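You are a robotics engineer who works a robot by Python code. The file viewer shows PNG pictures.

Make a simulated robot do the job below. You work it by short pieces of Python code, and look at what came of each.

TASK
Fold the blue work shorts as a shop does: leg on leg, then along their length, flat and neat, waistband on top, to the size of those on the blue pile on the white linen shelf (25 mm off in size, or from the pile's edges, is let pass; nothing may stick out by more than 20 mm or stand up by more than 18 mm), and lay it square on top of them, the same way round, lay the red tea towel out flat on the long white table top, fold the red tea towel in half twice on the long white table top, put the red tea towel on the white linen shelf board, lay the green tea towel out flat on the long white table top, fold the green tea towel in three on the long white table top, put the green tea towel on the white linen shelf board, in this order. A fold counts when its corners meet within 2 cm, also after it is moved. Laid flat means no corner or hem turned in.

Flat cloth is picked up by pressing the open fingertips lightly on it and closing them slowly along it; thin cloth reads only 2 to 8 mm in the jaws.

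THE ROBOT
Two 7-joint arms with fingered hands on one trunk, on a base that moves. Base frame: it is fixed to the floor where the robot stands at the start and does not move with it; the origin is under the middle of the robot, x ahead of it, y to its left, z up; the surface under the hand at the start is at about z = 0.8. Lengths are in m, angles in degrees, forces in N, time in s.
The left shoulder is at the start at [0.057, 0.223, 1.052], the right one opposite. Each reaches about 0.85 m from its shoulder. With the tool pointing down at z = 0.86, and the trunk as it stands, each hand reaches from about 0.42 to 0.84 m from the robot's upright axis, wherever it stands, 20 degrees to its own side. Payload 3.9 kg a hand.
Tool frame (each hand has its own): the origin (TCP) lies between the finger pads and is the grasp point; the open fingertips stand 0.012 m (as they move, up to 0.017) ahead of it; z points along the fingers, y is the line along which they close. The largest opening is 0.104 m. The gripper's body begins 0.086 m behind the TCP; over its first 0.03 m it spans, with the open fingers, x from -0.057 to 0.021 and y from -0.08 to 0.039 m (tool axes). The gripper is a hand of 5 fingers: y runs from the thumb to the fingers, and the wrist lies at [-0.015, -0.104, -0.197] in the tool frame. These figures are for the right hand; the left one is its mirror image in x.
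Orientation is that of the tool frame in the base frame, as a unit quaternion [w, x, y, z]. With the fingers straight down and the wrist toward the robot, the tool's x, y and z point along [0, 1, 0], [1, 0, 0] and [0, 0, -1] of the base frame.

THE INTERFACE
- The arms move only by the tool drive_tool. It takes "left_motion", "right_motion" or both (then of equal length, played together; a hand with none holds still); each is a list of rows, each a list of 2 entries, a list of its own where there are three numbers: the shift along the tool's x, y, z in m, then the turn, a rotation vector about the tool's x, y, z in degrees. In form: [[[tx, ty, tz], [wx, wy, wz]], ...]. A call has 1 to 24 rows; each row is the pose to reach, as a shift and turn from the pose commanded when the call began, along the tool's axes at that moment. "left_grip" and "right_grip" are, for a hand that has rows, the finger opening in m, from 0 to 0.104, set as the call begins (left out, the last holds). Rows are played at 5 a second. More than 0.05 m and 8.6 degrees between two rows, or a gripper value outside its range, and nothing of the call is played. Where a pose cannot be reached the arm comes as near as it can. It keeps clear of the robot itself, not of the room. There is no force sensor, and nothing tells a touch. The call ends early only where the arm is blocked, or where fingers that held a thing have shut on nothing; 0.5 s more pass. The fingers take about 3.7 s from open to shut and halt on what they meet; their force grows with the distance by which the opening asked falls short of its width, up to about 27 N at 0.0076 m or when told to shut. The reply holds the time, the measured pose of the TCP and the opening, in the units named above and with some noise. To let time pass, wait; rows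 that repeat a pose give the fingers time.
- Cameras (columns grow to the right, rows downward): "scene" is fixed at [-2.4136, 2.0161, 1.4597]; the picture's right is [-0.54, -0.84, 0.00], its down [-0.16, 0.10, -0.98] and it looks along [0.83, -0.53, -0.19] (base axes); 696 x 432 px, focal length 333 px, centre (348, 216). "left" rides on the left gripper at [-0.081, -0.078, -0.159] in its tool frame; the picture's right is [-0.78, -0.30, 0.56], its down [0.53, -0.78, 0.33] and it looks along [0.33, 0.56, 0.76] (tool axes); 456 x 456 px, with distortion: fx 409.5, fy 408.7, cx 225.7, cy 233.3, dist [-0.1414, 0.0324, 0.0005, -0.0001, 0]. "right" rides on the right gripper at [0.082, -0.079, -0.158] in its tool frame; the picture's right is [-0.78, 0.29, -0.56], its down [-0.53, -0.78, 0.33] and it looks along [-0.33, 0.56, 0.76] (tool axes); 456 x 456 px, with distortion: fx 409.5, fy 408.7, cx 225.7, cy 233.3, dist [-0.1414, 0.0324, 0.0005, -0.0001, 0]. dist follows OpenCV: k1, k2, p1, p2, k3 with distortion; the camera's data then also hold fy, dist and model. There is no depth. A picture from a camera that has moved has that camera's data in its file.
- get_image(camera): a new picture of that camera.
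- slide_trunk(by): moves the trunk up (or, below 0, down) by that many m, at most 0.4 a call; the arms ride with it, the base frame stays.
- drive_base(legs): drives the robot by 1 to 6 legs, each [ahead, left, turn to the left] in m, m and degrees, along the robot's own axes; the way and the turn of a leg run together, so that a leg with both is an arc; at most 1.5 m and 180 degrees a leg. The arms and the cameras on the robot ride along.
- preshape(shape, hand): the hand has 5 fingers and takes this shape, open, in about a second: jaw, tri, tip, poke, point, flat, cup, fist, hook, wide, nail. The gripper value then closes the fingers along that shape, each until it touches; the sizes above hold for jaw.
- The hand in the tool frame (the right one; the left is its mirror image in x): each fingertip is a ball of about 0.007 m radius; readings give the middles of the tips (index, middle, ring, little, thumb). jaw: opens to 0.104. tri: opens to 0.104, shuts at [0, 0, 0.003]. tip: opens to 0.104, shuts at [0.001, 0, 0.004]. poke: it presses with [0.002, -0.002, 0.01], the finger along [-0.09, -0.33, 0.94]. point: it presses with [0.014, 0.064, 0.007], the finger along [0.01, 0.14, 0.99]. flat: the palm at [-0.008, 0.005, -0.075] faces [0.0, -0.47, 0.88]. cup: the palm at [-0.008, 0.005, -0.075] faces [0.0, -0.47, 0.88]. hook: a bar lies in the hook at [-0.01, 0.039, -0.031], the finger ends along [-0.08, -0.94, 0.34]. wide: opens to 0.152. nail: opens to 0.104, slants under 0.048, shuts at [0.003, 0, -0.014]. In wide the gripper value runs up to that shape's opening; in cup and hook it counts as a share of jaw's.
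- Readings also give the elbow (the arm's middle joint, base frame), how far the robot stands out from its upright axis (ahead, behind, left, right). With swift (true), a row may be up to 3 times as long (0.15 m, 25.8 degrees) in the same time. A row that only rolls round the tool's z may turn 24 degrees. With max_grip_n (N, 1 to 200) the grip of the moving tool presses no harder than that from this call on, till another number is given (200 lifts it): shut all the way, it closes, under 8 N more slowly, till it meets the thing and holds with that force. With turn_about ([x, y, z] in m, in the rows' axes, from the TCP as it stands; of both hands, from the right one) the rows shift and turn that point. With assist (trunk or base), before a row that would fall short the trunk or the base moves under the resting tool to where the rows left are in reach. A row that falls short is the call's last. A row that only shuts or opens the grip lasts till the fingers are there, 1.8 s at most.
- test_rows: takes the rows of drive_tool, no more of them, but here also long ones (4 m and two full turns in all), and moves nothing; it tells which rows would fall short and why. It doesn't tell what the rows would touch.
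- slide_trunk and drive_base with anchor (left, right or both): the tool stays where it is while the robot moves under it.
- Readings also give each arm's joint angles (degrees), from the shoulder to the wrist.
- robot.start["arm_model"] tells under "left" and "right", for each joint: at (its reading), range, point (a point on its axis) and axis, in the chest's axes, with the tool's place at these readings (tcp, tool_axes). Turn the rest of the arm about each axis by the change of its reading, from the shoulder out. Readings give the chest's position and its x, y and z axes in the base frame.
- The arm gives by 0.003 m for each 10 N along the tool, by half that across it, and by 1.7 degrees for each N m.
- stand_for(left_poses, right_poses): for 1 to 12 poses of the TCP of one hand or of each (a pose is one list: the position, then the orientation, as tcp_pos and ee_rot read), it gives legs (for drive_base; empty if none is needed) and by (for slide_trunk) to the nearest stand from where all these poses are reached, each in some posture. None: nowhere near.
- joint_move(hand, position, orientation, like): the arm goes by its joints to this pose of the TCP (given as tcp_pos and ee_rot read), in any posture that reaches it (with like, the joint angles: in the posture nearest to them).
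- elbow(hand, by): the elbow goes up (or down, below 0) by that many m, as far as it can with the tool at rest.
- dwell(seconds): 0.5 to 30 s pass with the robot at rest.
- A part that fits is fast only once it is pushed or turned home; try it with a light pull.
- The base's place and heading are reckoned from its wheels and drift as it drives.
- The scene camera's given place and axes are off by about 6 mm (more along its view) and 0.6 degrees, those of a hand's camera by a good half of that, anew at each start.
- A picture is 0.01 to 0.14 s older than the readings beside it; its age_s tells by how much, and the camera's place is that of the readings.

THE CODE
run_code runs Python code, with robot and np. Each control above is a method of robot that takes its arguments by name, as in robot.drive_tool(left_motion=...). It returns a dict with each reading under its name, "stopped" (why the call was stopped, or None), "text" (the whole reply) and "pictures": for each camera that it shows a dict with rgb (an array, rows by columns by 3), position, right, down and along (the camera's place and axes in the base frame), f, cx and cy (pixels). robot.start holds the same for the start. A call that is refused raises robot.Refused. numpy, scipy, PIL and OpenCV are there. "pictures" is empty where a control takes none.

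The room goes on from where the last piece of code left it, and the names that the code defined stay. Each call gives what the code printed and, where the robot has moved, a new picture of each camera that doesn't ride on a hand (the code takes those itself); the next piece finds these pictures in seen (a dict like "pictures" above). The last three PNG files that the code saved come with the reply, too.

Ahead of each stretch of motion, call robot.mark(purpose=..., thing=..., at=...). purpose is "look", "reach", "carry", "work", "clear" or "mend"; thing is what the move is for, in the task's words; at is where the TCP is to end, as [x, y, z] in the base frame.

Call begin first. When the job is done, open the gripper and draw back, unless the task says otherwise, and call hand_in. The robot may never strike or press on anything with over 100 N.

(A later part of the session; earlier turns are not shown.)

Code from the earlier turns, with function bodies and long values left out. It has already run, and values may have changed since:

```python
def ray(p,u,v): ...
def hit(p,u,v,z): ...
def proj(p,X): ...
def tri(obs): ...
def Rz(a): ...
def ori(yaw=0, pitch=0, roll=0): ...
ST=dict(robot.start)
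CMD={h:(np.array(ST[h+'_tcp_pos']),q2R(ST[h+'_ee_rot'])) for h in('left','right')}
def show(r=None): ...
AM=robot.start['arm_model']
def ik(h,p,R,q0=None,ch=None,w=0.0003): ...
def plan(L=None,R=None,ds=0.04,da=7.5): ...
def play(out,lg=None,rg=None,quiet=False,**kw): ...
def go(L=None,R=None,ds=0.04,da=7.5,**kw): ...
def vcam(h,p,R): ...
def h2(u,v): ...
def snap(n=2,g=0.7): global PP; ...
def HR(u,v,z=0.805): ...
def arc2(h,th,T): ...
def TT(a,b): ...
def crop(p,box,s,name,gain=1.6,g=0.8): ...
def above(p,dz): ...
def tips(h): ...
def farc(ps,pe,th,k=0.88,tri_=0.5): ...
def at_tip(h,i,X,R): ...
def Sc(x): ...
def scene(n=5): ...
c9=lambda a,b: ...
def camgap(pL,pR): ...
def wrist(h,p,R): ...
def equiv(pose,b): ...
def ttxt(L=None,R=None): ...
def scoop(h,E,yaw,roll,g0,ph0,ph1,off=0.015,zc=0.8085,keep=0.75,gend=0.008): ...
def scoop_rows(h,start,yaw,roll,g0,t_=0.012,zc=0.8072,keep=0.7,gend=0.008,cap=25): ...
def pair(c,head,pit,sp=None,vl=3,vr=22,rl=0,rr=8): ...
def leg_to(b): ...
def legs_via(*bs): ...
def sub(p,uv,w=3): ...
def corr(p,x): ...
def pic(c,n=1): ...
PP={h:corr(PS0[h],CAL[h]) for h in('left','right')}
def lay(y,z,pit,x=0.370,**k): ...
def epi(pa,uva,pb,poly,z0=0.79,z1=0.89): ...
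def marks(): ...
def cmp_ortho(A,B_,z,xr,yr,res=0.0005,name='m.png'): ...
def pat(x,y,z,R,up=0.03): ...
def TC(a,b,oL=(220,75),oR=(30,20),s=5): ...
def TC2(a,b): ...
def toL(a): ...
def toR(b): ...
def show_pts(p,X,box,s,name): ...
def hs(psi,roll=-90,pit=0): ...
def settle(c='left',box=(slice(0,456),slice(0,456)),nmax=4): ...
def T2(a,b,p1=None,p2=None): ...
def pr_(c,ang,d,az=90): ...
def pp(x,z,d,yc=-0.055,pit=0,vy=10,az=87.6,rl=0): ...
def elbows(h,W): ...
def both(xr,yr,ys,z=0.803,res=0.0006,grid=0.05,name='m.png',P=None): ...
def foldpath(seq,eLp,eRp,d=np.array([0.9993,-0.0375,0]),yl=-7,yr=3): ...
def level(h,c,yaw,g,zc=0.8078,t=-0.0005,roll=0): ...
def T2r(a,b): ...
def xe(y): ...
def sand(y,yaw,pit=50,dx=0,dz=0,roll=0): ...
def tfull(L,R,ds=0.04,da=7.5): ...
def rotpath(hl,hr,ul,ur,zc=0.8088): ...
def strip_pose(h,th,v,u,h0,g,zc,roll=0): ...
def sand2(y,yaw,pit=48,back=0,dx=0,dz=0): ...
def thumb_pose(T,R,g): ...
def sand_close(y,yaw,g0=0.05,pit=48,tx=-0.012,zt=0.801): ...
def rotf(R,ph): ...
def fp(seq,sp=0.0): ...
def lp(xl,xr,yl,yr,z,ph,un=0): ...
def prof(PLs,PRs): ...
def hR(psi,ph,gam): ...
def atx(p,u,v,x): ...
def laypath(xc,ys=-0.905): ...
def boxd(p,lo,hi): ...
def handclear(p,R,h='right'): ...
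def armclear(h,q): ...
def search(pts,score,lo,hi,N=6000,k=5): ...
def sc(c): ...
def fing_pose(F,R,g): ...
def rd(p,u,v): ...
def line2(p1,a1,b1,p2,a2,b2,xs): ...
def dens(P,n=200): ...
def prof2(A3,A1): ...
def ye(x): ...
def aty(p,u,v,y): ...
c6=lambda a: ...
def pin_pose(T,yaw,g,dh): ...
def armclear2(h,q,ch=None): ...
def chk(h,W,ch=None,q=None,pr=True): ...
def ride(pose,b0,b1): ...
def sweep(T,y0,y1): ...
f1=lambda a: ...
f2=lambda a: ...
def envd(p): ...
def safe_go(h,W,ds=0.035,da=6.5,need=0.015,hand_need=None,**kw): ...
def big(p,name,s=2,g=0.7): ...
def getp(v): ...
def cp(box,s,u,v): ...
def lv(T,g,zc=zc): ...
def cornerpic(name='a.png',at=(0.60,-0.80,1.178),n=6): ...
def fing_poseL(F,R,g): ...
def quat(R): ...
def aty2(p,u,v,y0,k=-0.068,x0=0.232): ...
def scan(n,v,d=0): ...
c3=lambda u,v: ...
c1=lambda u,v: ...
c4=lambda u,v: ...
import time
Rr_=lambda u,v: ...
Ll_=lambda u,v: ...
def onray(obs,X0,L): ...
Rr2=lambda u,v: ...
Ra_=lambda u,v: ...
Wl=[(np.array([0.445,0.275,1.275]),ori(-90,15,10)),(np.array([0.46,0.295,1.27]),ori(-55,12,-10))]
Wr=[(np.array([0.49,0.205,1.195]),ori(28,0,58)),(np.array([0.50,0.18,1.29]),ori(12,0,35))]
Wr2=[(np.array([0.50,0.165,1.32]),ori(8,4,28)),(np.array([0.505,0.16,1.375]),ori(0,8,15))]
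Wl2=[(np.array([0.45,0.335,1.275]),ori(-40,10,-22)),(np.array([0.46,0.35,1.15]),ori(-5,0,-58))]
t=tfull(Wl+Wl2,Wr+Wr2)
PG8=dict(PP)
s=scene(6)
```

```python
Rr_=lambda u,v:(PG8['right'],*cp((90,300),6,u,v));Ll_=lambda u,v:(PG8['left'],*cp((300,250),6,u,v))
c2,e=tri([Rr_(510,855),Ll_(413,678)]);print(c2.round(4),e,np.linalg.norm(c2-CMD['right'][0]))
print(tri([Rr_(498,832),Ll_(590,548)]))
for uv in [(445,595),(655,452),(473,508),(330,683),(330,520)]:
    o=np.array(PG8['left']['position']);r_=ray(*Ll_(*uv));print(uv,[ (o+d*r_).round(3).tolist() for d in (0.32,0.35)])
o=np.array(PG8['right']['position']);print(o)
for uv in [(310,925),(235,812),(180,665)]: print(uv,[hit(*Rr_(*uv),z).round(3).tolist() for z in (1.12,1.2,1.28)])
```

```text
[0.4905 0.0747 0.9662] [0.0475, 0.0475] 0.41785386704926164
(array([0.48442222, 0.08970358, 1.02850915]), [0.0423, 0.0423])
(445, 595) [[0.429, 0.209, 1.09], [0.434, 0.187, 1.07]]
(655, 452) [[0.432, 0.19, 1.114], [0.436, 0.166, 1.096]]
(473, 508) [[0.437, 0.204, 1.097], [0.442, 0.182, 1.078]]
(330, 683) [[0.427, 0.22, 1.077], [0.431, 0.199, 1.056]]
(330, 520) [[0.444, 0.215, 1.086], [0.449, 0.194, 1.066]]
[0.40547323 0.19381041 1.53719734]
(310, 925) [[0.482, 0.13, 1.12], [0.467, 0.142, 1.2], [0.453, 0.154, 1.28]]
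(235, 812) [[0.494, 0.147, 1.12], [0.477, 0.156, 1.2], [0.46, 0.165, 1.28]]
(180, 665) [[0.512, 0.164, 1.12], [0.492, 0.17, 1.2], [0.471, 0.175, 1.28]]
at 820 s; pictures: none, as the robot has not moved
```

```python
c2=hit(*Rr_(510,855),1.112);print(c2,np.linalg.norm(c2-CMD['right'][0]))
Rp0=CMD['right'][0]
for yw_,pos,pit,rl in [(-80,(0.53,0.20,1.36),8,25),(-90,(0.53,0.18,1.36),0,30),(-100,(0.52,0.18,1.36),-10,30),(-110,(0.52,0.18,1.35),-15,30)]:
    Wr=[(Rp0+(np.array(pos)-Rp0)*f,ori(yw_*f,8+(pit-8)*f,15+(rl-15)*f)) for f in (0.5,1)]
    c_=np.array(pos)+Rz(yw_)@(c2-Rp0);d=85+yw_
    print(yw_,'corner',c_.round(3),'d',d,tfull(None,Wr)[:90])
    for dy in (0,-15):
        Rl=ori(d+90+dy,0,-70);pre=(c_-Rl[:,2]*0.06,Rl);g_=(c_+Rl[:,2]*0.015,Rl)
        mid=(np.array([0.41,0.33,1.12]),ori((d+90+dy)/2,0,-64))
        print('   ',d+90+dy,ik('left',*g_)[:2],tfull([mid,mid,pre,g_],Wr+[Wr[-1],Wr[-1]])[:160])
```

```text
[0.50503622 0.10061118 1.112     ] 0.2696220185465328
-80 corner [0.472 0.19  1.097] d 5 right hand would fall short: row 8, 9, 10, 11, 12 (row 8: the arm would meet the robot's b
    95 (array([  46.,  -19.,  -41.,   97.,  -68., -113.,  122.]), 0.0) left hand would fall short: row 8, 9, 10, 11, 12, 13, 14, 15, 16, 17, 18, 19, 20, 21, 22, 23 (row 8: joint 4 at its end (1 is at the shoulder); short by 0.01 m 
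    80 (array([  48.,   -7.,  -47.,  109.,  -49., -113.,  121.]), 0.0) left hand would fall short: row 7, 8, 9, 10, 11, 12, 13, 14, 15, 16, 17, 18, 19, 20, 21 (row 7: joint 4 at its end (1 is at the shoulder); short by 0.005 m and 
-90 corner [0.471 0.18  1.097] d -5 right hand would fall short: row 9, 10, 11, 12, 13 (row 9: the arm would meet the robot's 
    85 (array([  47.,  -13.,  -46.,  104.,  -57., -113.,  121.]), 0.0) left hand would fall short: row 7, 8, 9, 10, 11, 12, 13, 14, 15, 16, 17, 18, 19, 20, 21, 22 (row 7: joint 4 at its end (1 is at the shoulder); short by 0.007 m 
    70 (array([  52.,    1.,  -51.,  115.,  -33., -113.,  126.]), 0.0) left hand would fall short: row 14, 15, 16, 17, 18, 19, 20 (row 14: joint 4 at its end (1 is at the shoulder); short by 0.026 m and 7.0 degrees; another posture
-100 corner [0.462 0.19  1.097] d -15 right hand would fall short: row 8, 9, 10, 11, 12, 13, 14 (row 8: the arm would meet the r
    75 (array([  48.,   -4.,  -48.,  115.,  -44., -113.,  120.]), 0.0) left hand would fall short: row 8, 9, 10, 11, 12, 13, 14, 15, 16, 17, 18, 19, 20, 21, 22 (row 8: joint 4 at its end (1 is at the shoulder); short by 0.003 m and
    60 (array([  67.,   18.,  -65.,  123.,   -7., -113.,  145.]), 0.0) left hand would fall short: row 15, 16, 17, 18, 19, 20 (row 15: joint 4 at its end (1 is at the shoulder); short by 0.008 m and 2.0 degrees; another posture of 
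-110 corner [0.464 0.2   1.087] d -25 right hand would fall short: row 9, 10, 11, 12, 13, 14, 15, 16 (row 9: the arm would meet 
    65 (array([  56.,   12.,  -56.,  122.,  -21., -113.,  134.]), 0.0) left hand would fall short: row 17, 18, 19, 20, 21, 22 (row 17: joint 4 at its end (1 is at the shoulder); short by 0.015 m and 5.0 degrees; another posture of 
    50 (array([ 62.,  26., -60., 128.,  -2., -99., 142.]), 0.0) left hand would fall short: row 18, 19, 20 (row 18: joint 4 at its end (1 is at the shoulder); short by 0.012 m and 3.0 degrees; another posture of the arm reac
at 820 s; pictures: scene
```

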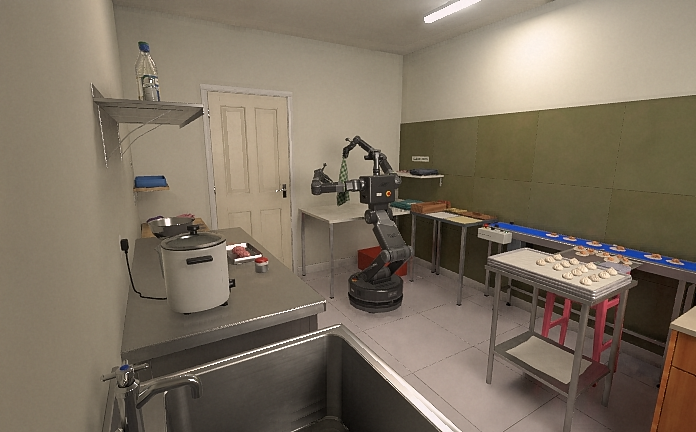

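```python
for yw_,pos,pit,rl in [(130,(0.43,0.10,1.33),15,-25),(145,(0.42,0.10,1.32),15,-30),(145,(0.42,0.06,1.33),5,-35),(155,(0.42,0.08,1.32),0,-35),(165,(0.42,0.08,1.32),-10,-35)]:
    Wr=[(Rp0+(np.array(pos)-Rp0)*f,ori(yw_*f,8+(pit-8)*f,15+(rl-15)*f)) for f in (0.33,0.66,1)]
    c_=np.array(pos)+Rz(yw_)@(c2-Rp0);d=85+yw_-360
    print(yw_,'corner',c_.round(3),'d',d,tfull(None,Wr)[:120],chk('right',plan(None,Wr)['right'][::2],pr=False)[1])
    for dy in (0,15):
        Rl=ori(d+90+dy,0,-70);pre=(c_-Rl[:,2]*0.06,Rl);g_=(c_+Rl[:,2]*0.015,Rl)
        mid=(np.array([0.48,0.33,1.12]),ori((d+90+dy)/2,0,-64))
        print('   ',d+90+dy,ik('left',*g_)[:2],tfull([mid,mid,mid,pre,g_],Wr+[Wr[-1],Wr[-1]])[:120])
```

```text
130 corner [0.475 0.138 1.067] d -145 every row is in reach [ 113.   13.  -47.   43.  123. -105.  -71.]
    -55 (array([ 75.,  19., -55.,  56., 130., -79.,   4.]), 0.0) every row is in reach
    -40 (array([ 72.,  30., -59.,  76., 127., -58.,  16.]), 0.0) every row is in reach
145 corner [0.454 0.149 1.057] d -130 every row is in reach [ 117.   12.  -62.   34.  144. -113.  -94.]
    -40 (array([ 69.,  33., -58.,  82., 126., -56.,  17.]), 0.0) every row is in reach
    -25 (array([ 68.,  41., -61.,  97., 112., -37.,  37.]), 0.0) every row is in reach
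145 corner [0.454 0.109 1.067] d -130 every row is in reach [ 117.   18.  -57.   43.  136. -113.  -98.]
    -40 (array([ 71.,  29., -60.,  81., 123., -53.,  21.]), 0.0) every row is in reach
    -25 (array([ 71.,  36., -64.,  96., 106., -35.,  44.]), 0.0) every row is in reach
155 corner [0.445 0.134 1.057] d -120 every row is in reach [ 128.   15.  -93.   37.  162. -113. -119.]
    -30 (array([ 68.,  37., -61.,  94., 115., -41.,  32.]), 0.0) every row is in reach
    -15 (array([ 67.,  42., -63., 107.,  82., -29.,  69.]), 0.0) every row is in reach
165 corner [0.435 0.137 1.057] d -110 right hand would fall short: row 13 (row 13: joint 5, 6 at its end (1 is at the shoulder); short by 0.002 m and 3.0 degr [ 133.   15. -101.   40.  162. -113. -133.]
    -20 (array([ 69.,  43., -66., 106.,  97., -29.,  55.]), 0.0) right hand would fall short: row 13, 16, 17 (row 13: joint 5, 6 at its end (1 is at the shoulder); short by 0.002 m and 
    -5 (array([ 60.,  42., -57., 117.,  52., -36.,  97.]), 0.0) right hand would fall short: row 13, 16, 17 (row 13: joint 5, 6 at its end (1 is at the shoulder); short by 0.002 m and
at 820 s; pictures: scene
```

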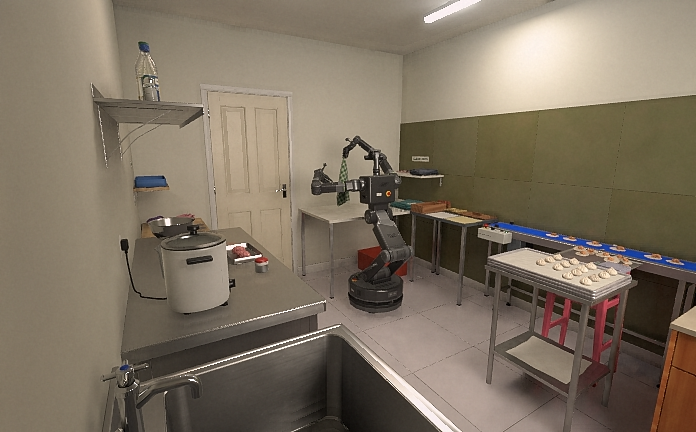

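```python
yw_,pos,pit,rl=152,(0.42,0.085,1.335),3,-33
Wr=[(Rp0+(np.array(pos)-Rp0)*f,ori(yw_*f,8+(pit-8)*f,15+(rl-15)*f)) for f in (0.33,0.66,1)]
Wl=[(np.array([0.48,0.34,1.13]),ori(-14,0,-62)),(np.array([0.51,0.31,1.11]),ori(-24,0,-66)),(np.array([0.53,0.26,1.09]),ori(-35,0,-70))]
t=tfull(Wl,Wr);print(t,proj(vcam('left',*Wl[-1]),np.array([[0.45,0.135,1.07]]))*2)
if t.startswith('every'):
    r=go(L=Wl,R=Wr,ds=0.03,da=7);time.sleep(2.5);snap(1);time.sleep(0.1)
```

```text
every row is in reach [[736.84088591 632.83201728]]
t 826.0 stop None base [-0.0477, 0.1726, -3.3] chest [-0.0603, 0.1688, 1.1527] trunk [-0.268, 0.123]
  left [0.5298 0.2598 1.09  ] err [-0.0002 -0.0002  0.    ] 0.2 gap 0.0355 q [75.4, 35.5, -52.0, 59.2, 130.7, -73.7, 8.7]
  right [0.4211 0.0863 1.3372] err [0.0011 0.0013 0.0022] 2.2 gap 0.0 q [129.5, 11.6, -94.3, 30.6, 163.9, -114.5, -112.0]
at 828 s; pictures: scene, h.png
```

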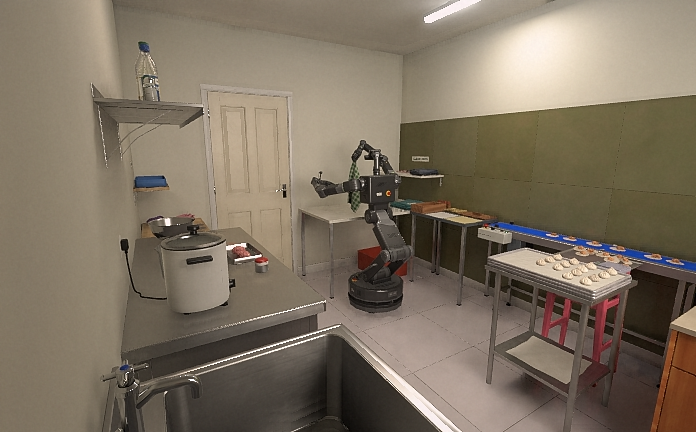

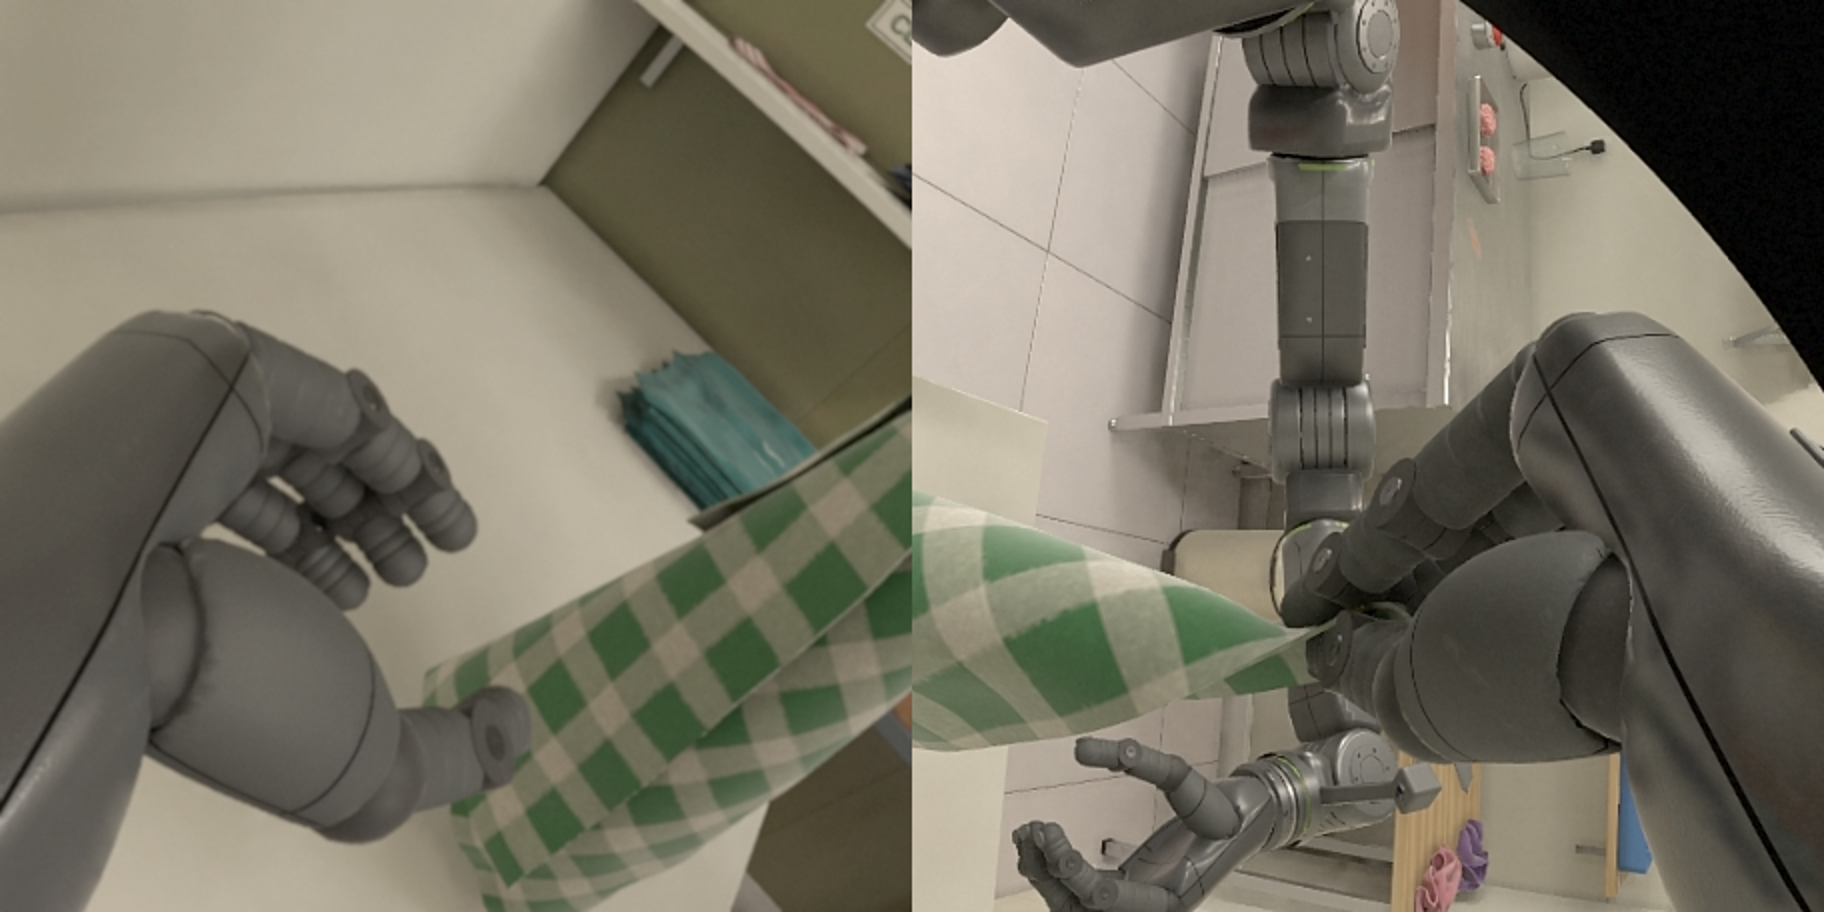

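```python
import inspect
show()
snap(4)
s=scene(3)
```

```text
t 826.0 stop None base [-0.0477, 0.1726, -3.3] chest [-0.0603, 0.1688, 1.1527] trunk [-0.268, 0.123]
  left [0.5298 0.2598 1.09  ] err [-0.0002 -0.0002  0.    ] 0.2 gap 0.0355 q [75.4, 35.5, -52.0, 59.2, 130.7, -73.7, 8.7]
  right [0.4211 0.0863 1.3372] err [0.0011 0.0013 0.0022] 2.2 gap 0.0 q [129.5, 11.6, -94.3, 30.6, 163.9, -114.5, -112.0]
at 828 s; pictures: h.png
```

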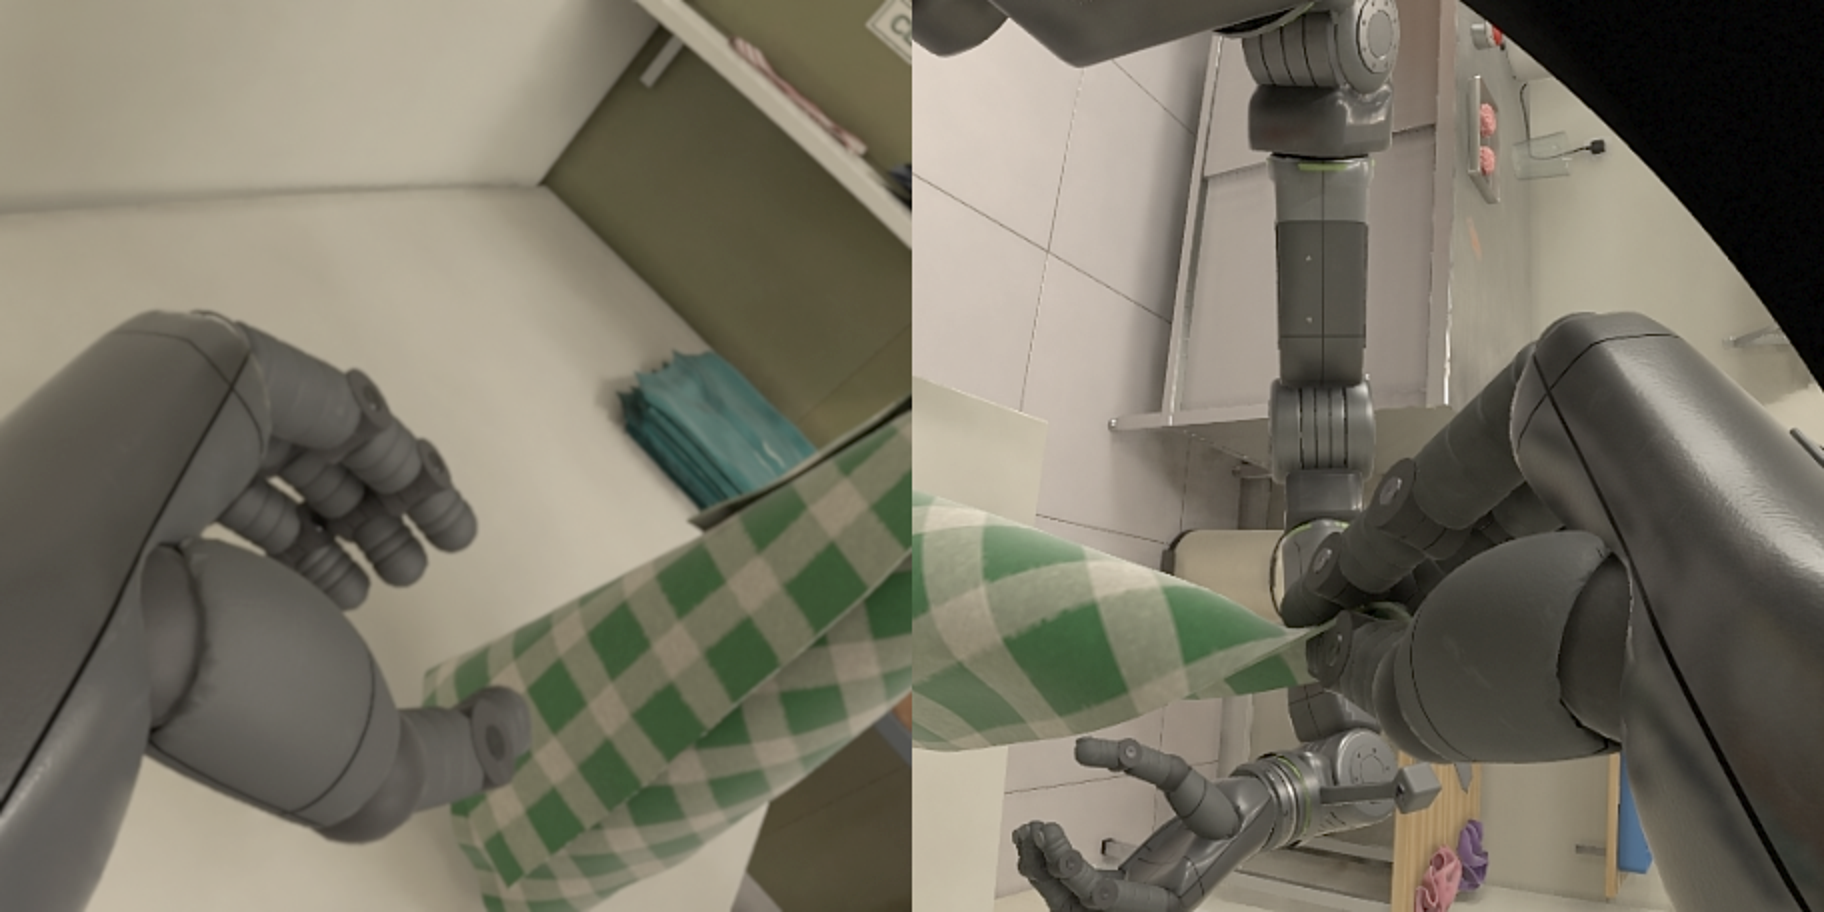

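```python
pl=pic('left',6);PP['left']=pl
crop(pl,(290,170,456,336),6,'a.png',gain=1.7)
u,v=proj(s,np.array([[0.43,0.1,1.1]]))[0];print(u,v)
crop(s,(int(u)-60,int(v)-60,int(u)+60,int(v)+60),8,'b.png',gain=1.2)
print(onray((pl,*h2(688,522)),np.array(ST['right']['tcp_pos']) if 'right' in ST else CMD['right'][0],0.275))
print(pl['position'])
print(tips('right'),tips('left'))
```

```text
353.9126087730237 184.04449001754378
([array([0.51149682, 0.27413479, 1.15757012]), array([0.48387683, 0.09232966, 1.06762194])], np.float64(0.010476661731240303))
[0.53089095 0.40179425 1.2207297 ]
[[0.4179 0.0853 1.3308]
 [0.4266 0.0994 1.34  ]
 [0.4339 0.1057 1.3516]
 [0.4356 0.1115 1.3702]
 [0.4254 0.089  1.3371]] [[0.5461 0.2418 1.0942]
 [0.5492 0.2461 1.0776]
 [0.5556 0.2536 1.0651]
 [0.5663 0.2652 1.055 ]
 [0.5083 0.2712 1.0889]]
at 828 s; pictures: a.png, b.png
```

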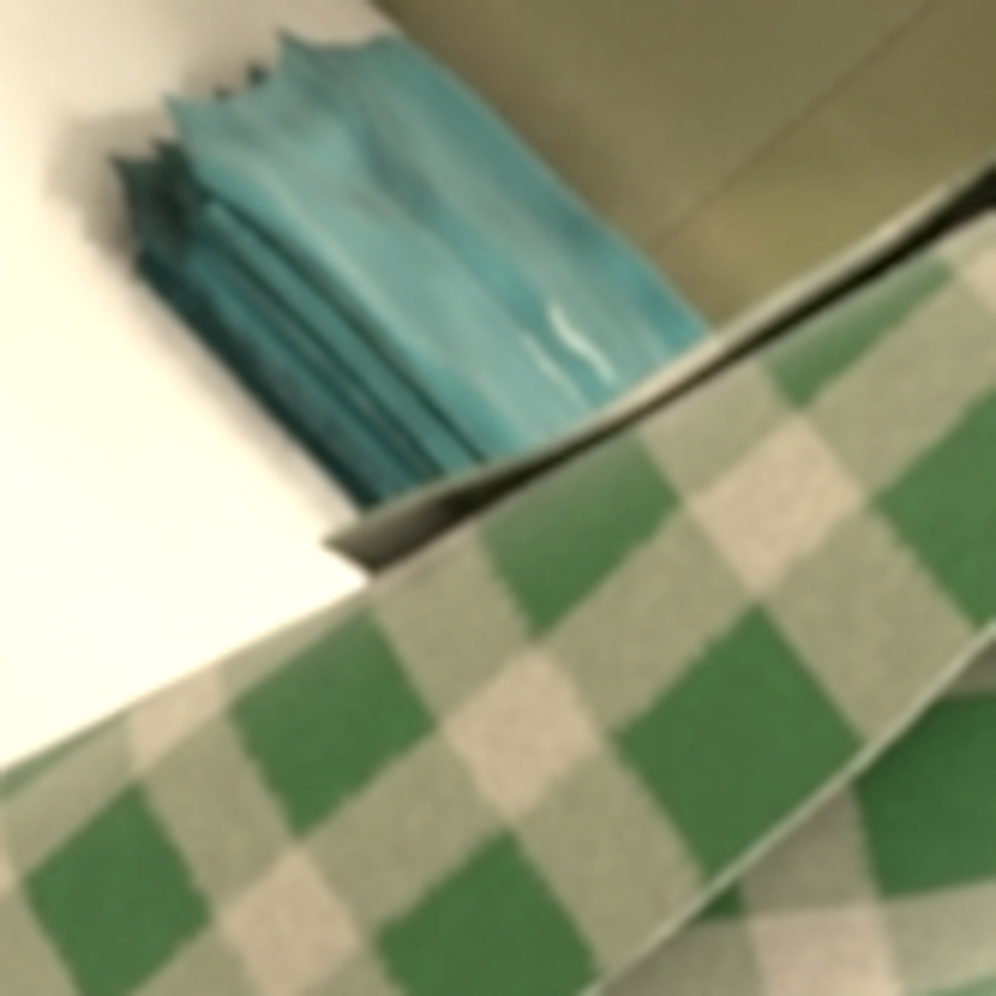

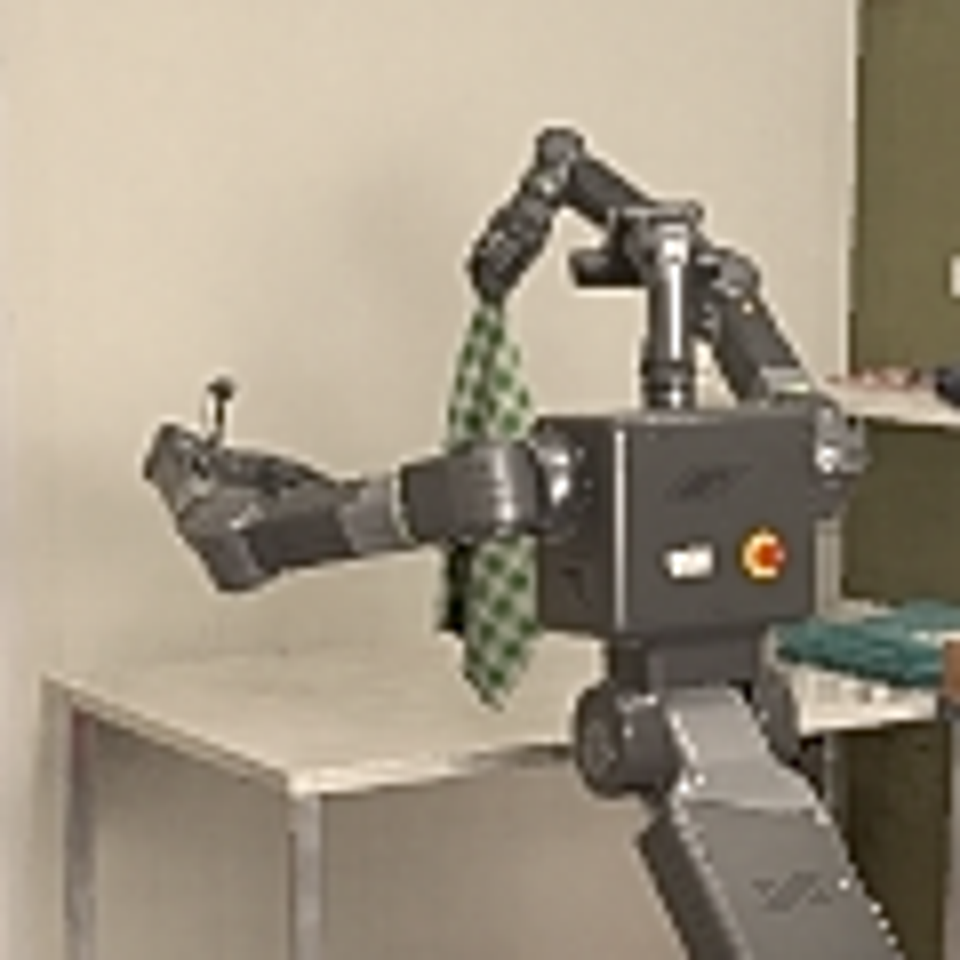

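```python
pA=dict(pl)
for yaw in(-45,-55,-65,-75):
  for P_ in([0.55,0.16,1.10],[0.54,0.13,1.10]):
    W_=(np.array(P_),ori(yaw,0,-70))
    print(yaw,P_,tfull([W_],None)[:150])
```

```text
-45 [0.55, 0.16, 1.1] every row is in reach
-45 [0.54, 0.13, 1.1] every row is in reach
-55 [0.55, 0.16, 1.1] left hand would fall short: row 3 (row 3: the arm is stretched; short by 0.027 m and 5.0 degrees; the last pose is in reach with the trunk moved by -0
-55 [0.54, 0.13, 1.1] left hand would fall short: row 4 (row 4: the arm is stretched; short by 0.022 m and 3.0 degrees; the last pose is in reach with the trunk moved by -0
-65 [0.55, 0.16, 1.1] left hand would fall short: row 3, 4, 5 (row 3: the arm is stretched; short by 0.008 m and 2.0 degrees; no clear posture reaches the last pose from he
-65 [0.54, 0.13, 1.1] left hand would fall short: row 4, 5 (row 4: the arm is stretched; short by 0.027 m and 6.0 degrees; no clear posture reaches the last pose from here;
-75 [0.55, 0.16, 1.1] left hand would fall short: row 3, 4, 5, 6 (row 3: the arm is stretched; short by 0.009 m and 3.0 degrees; no clear posture reaches the last pose from
-75 [0.54, 0.13, 1.1] left hand would fall short: row 3, 4, 5, 6 (row 3: the arm is stretched; short by 0.008 m and 3.0 degrees; no clear posture reaches the last pose from
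at 828 s; pictures: scene
```

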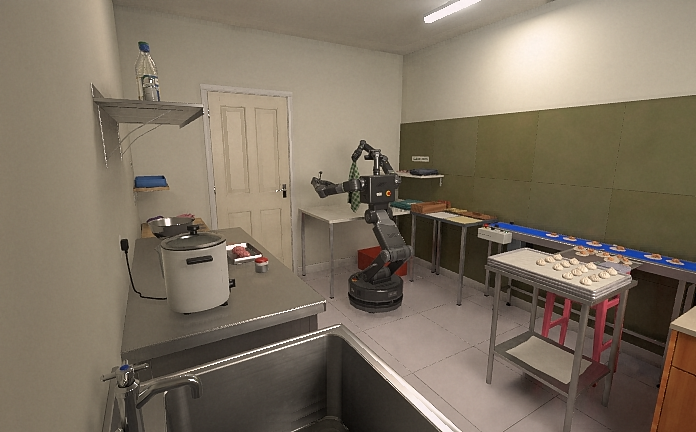

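```python
print(AM['right']['range'])
qr=ST['right_joint angles'];print(qr)
for x in(0.42,0.36,0.30):
  for y in(0.0,0.085,0.16):
    best=None
    for yaw in range(140,215,6):
      for pit in(-20,0,20):
        for rl in(-45,-30,-10):
          q,e,ea=ik('right',np.array([x,y,1.335]),ori(yaw,pit,rl),qr)
          if e<0.003 and ea<1.5: best=(yaw,pit,rl,q.tolist());break
        else: continue
        break
      else:
        if best is not None: break
    print(x,y,best)
```

```text
[[-66.0, 170.0], [-23.0, 147.0], [-147.0, 147.0], [2.0, 144.0], [-164.0, 164.0], [-115.0, 115.0], [-172.0, 172.0]]
[129.5, 11.6, -94.3, 30.6, 163.9, -114.5, -112.0]
0.42 0.0 (164, -20, -45, [131.0, 28.0, -90.0, 47.0, 152.0, -113.0, -142.0])
0.42 0.085 (176, -20, -45, [133.0, 16.0, -99.0, 41.0, 162.0, -113.0, -151.0])
0.42 0.16 (176, -20, -45, [130.0, 5.0, -90.0, 33.0, 156.0, -113.0, -146.0])
0.36 0.0 (176, -20, -45, [137.0, 34.0, -97.0, 61.0, 162.0, -113.0, -147.0])
0.36 0.085 (182, -20, -45, [129.0, 23.0, -83.0, 57.0, 157.0, -113.0, -142.0])
0.36 0.16 (188, -20, -45, [129.0, 11.0, -83.0, 48.0, 158.0, -113.0, -146.0])
0.3 0.0 (182, -20, -45, [134.0, 40.0, -86.0, 73.0, 162.0, -113.0, -140.0])
0.3 0.085 (194, -20, -45, [130.0, 27.0, -81.0, 69.0, 162.0, -113.0, -144.0])
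0.3 0.16 (200, -20, -45, [129.0, 15.0, -80.0, 61.0, 162.0, -113.0, -147.0])
at 828 s; pictures: none, as the robot has not moved
```

```python
WR=[(np.array([0.33,0.12,1.335]),ori(178,-13,-40))]
print(ik('right',*WR[0],qr))
print(tfull(None,WR))
if tfull(None,WR).startswith('every'):
    robot.mark(purpose='work',thing='green tea towel',at=[0.33,0.12,1.335])
    go(None,WR,ds=0.02,da=5)
    time.sleep(1.5)
    snap(3)
```

```text
(array([ 131.,   21.,  -84.,   61.,  161., -109., -129.]), 0.0, 0.0)
every row is in reach
t 830.8 stop None base [-0.0477, 0.1726, -3.3] chest [-0.061, 0.1687, 1.1535] trunk [-0.268, 0.123]
  left [0.5295 0.2596 1.0903] err [-0.0005 -0.0004  0.0003] 0.2 gap 0.0355 q [75.3, 35.4, -52.0, 59.0, 130.7, -73.7, 8.5]
  right [0.3318 0.1248 1.338 ] err [0.0018 0.0048 0.003 ] 2.0 gap 0.0 q [126.8, 19.1, -74.3, 60.3, 154.2, -109.9, -121.9]
at 835 s; pictures: scene, h.png
```

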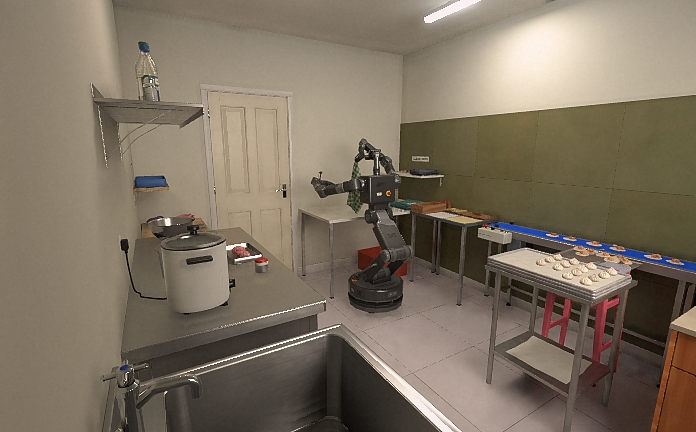

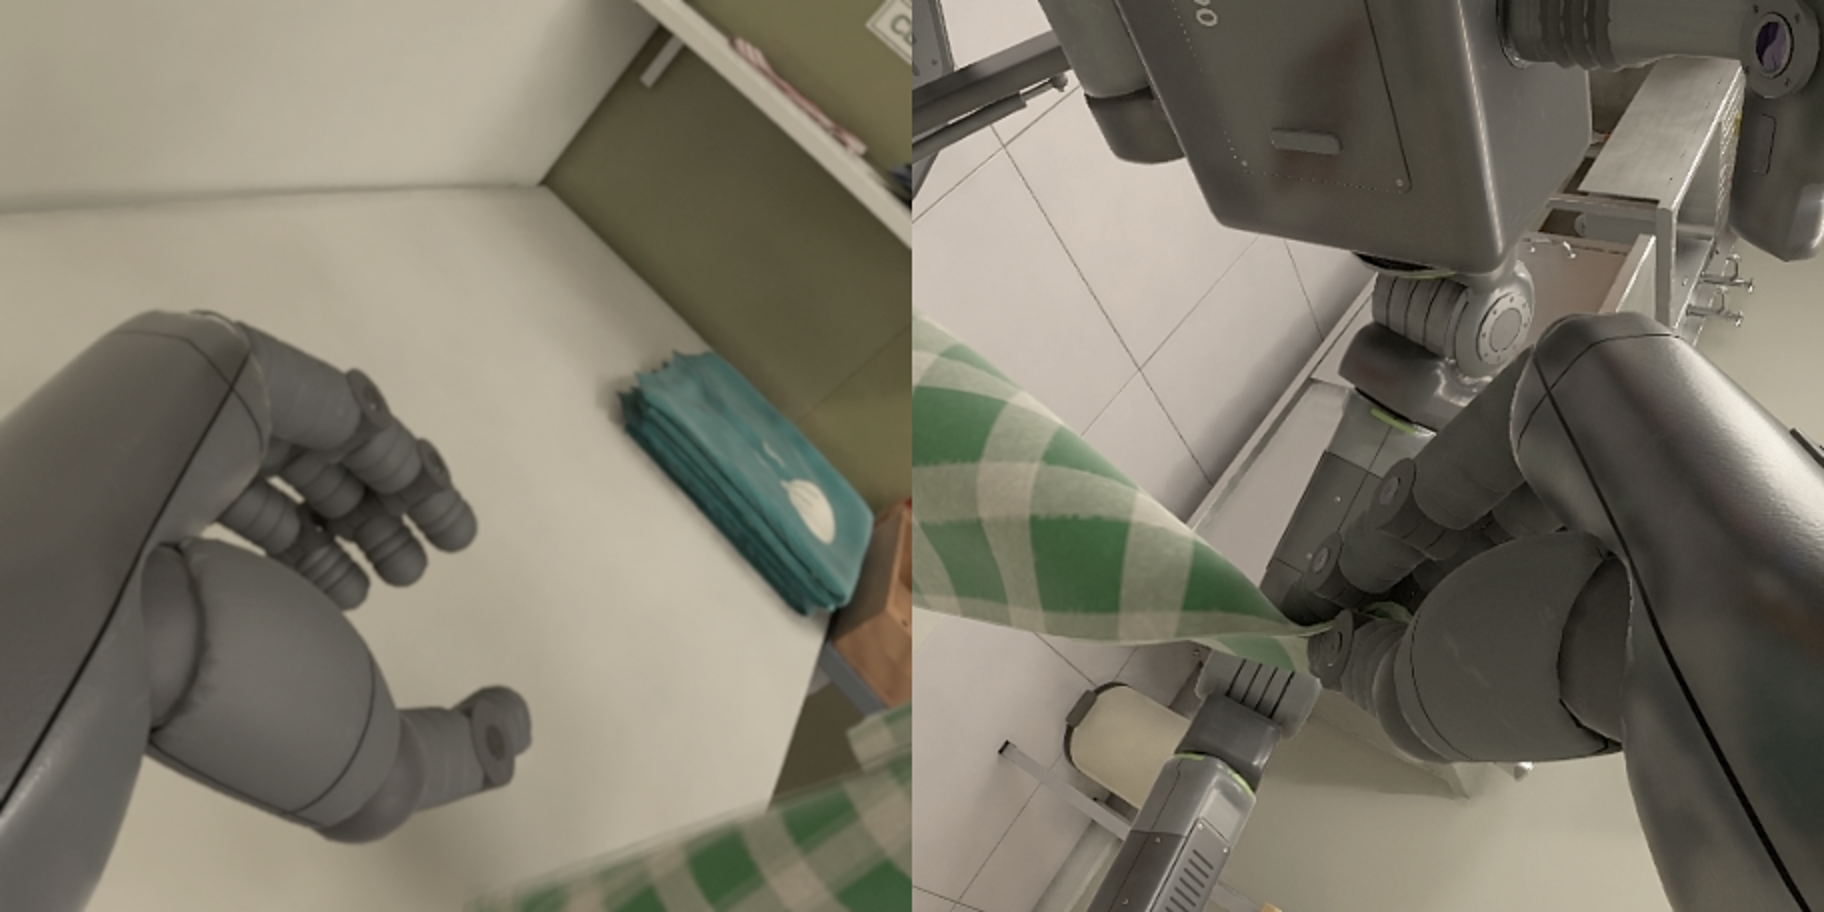

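```python
WL=[(np.array([0.45,0.25,1.09]),ori(-42,0,-70))]
print(tfull(WL,None))
robot.mark(purpose='reach',thing='green tea towel',at=[0.39,0.15,1.08])
go(WL,None,ds=0.025)
time.sleep(1.5)
snap(4);pB=dict(PP['left'])
```

```text
every row is in reach
t 836.5 stop None base [-0.0477, 0.1726, -3.3] chest [-0.0607, 0.1688, 1.1523] trunk [-0.268, 0.123]
  left [0.4494 0.2494 1.09  ] err [-0.0006 -0.0006  0.    ] 0.4 gap 0.0355 q [70.2, 43.6, -52.2, 79.0, 134.3, -70.3, 12.7]
  right [0.3323 0.1247 1.338 ] err [0.0023 0.0047 0.003 ] 2.0 gap 0.0 q [127.0, 19.0, -74.3, 59.9, 154.2, -110.1, -121.9]
at 837 s; pictures: scene, h.png
```

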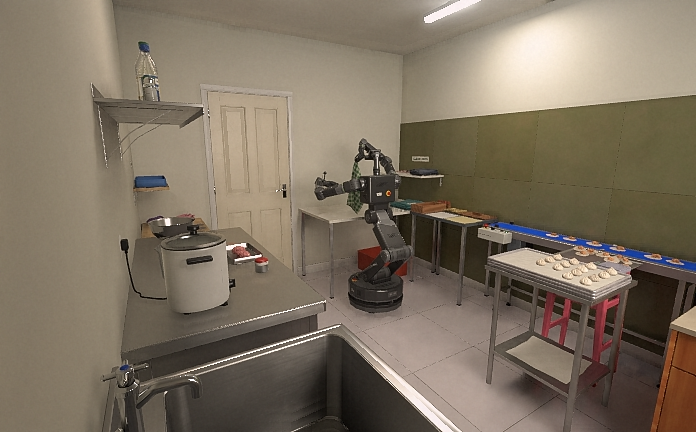

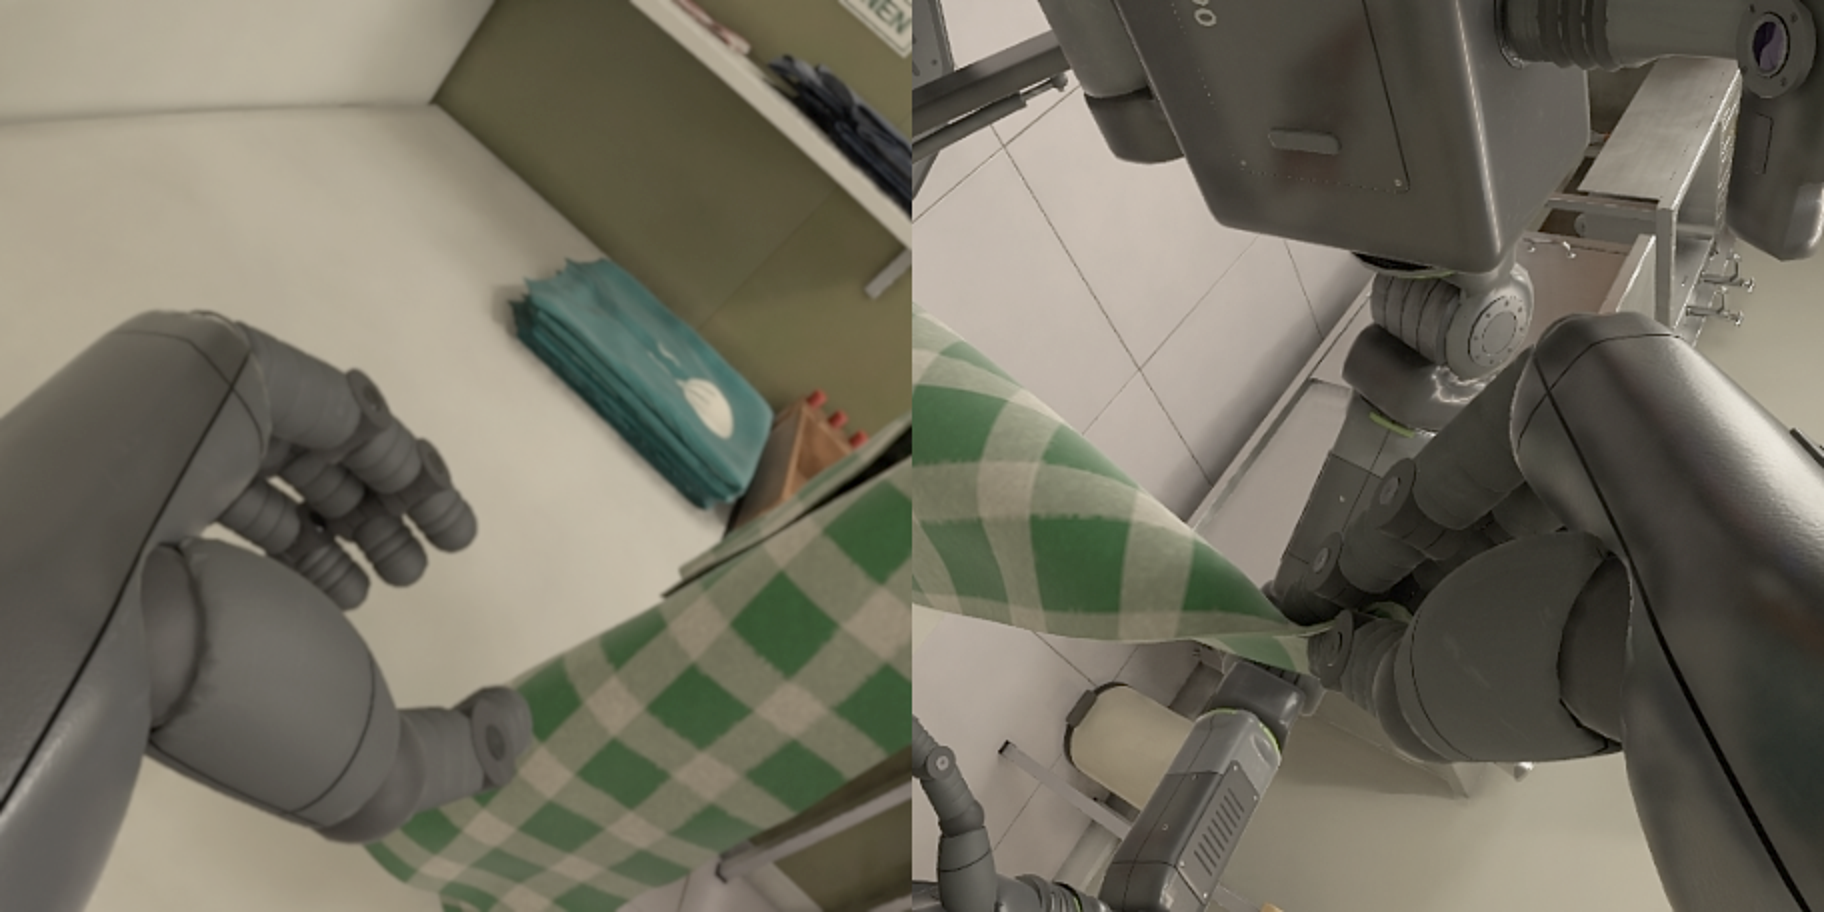

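```python
pB=pic('left',6)
crop(pB,(300,190,456,346),6,'a.png',gain=1.7)
Rt=np.array(tips('right')[[0,4]].mean(0))
for L_ in(0.26,0.27,0.28): print(L_,onray((pB,*h2(662,597)),Rt,L_))
print(pB['position'])
```

```text
0.26 ([array([0.43230869, 0.28505579, 1.1546824 ]), array([0.39640652, 0.17878732, 1.08834976])], np.float64(0.004245493754287427))
0.27 ([array([0.44127455, 0.31159426, 1.17124768]), array([0.38744065, 0.15224885, 1.07178448])], np.float64(0.009545493754287426))
0.28 ([array([0.44815084, 0.33194771, 1.18395227]), array([0.38056436, 0.1318954 , 1.05907988])], np.float64(0.015045493754287431))
[0.46784303 0.3902355  1.22033544]
at 837 s; pictures: a.png
```

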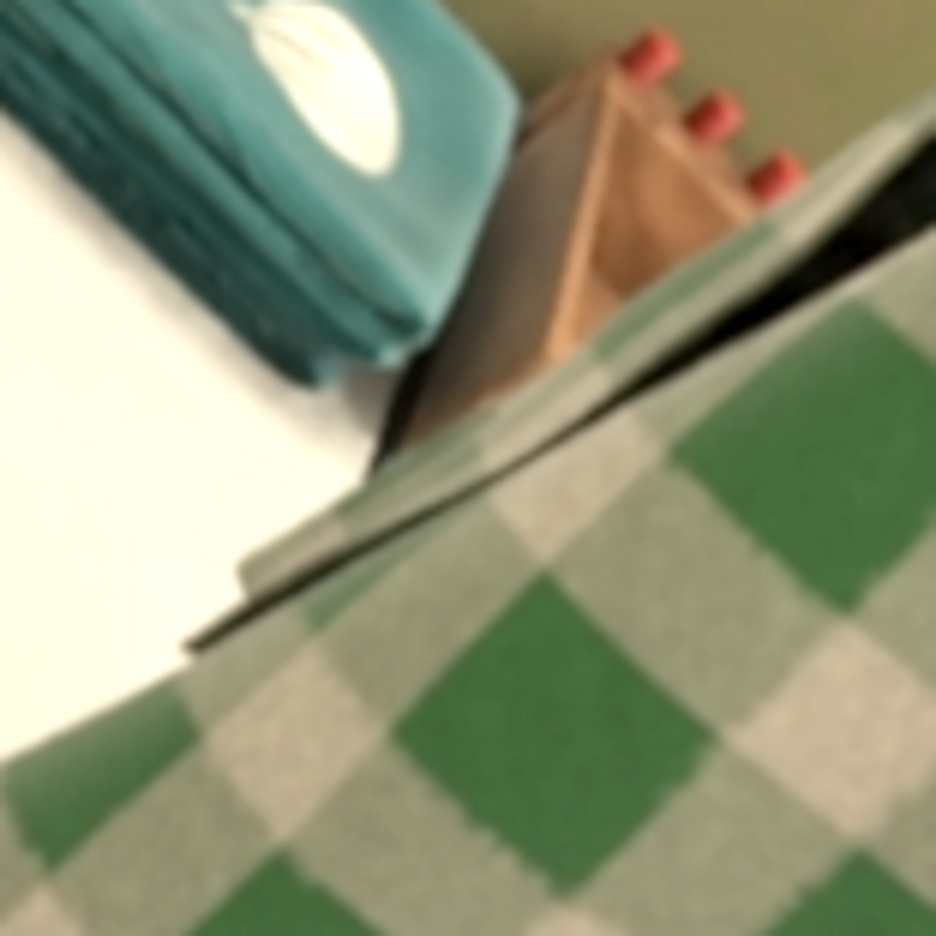

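```python
for W_ in [(np.array([0.455,0.20,1.08]),ori(-62,0,-75)),(np.array([0.455,0.20,1.08]),ori(-55,0,-75))]:
    t=tfull([W_],None);print(t)
    if t.startswith('every'):
        go([W_],None,ds=0.025);time.sleep(1.0);snap(4);pC=pic('left',6);crop(pC,(280,170,456,346),6,'a.png',gain=1.7);break
```

```text
every row is in reach
t 838.3 stop None base [-0.0477, 0.1726, -3.3] chest [-0.0605, 0.1682, 1.1523] trunk [-0.268, 0.123]
  left [0.4554 0.1995 1.0794] err [ 0.0004 -0.0005 -0.0006] 0.3 gap 0.0355 q [76.1, 23.0, -54.2, 50.8, 137.4, -93.0, 1.3]
  right [0.332 0.124 1.338] err [0.002 0.004 0.003] 2.0 gap 0.0 q [127.0, 19.0, -74.2, 60.1, 154.2, -110.0, -121.8]
at 840 s; pictures: scene, h.png, a.png
```

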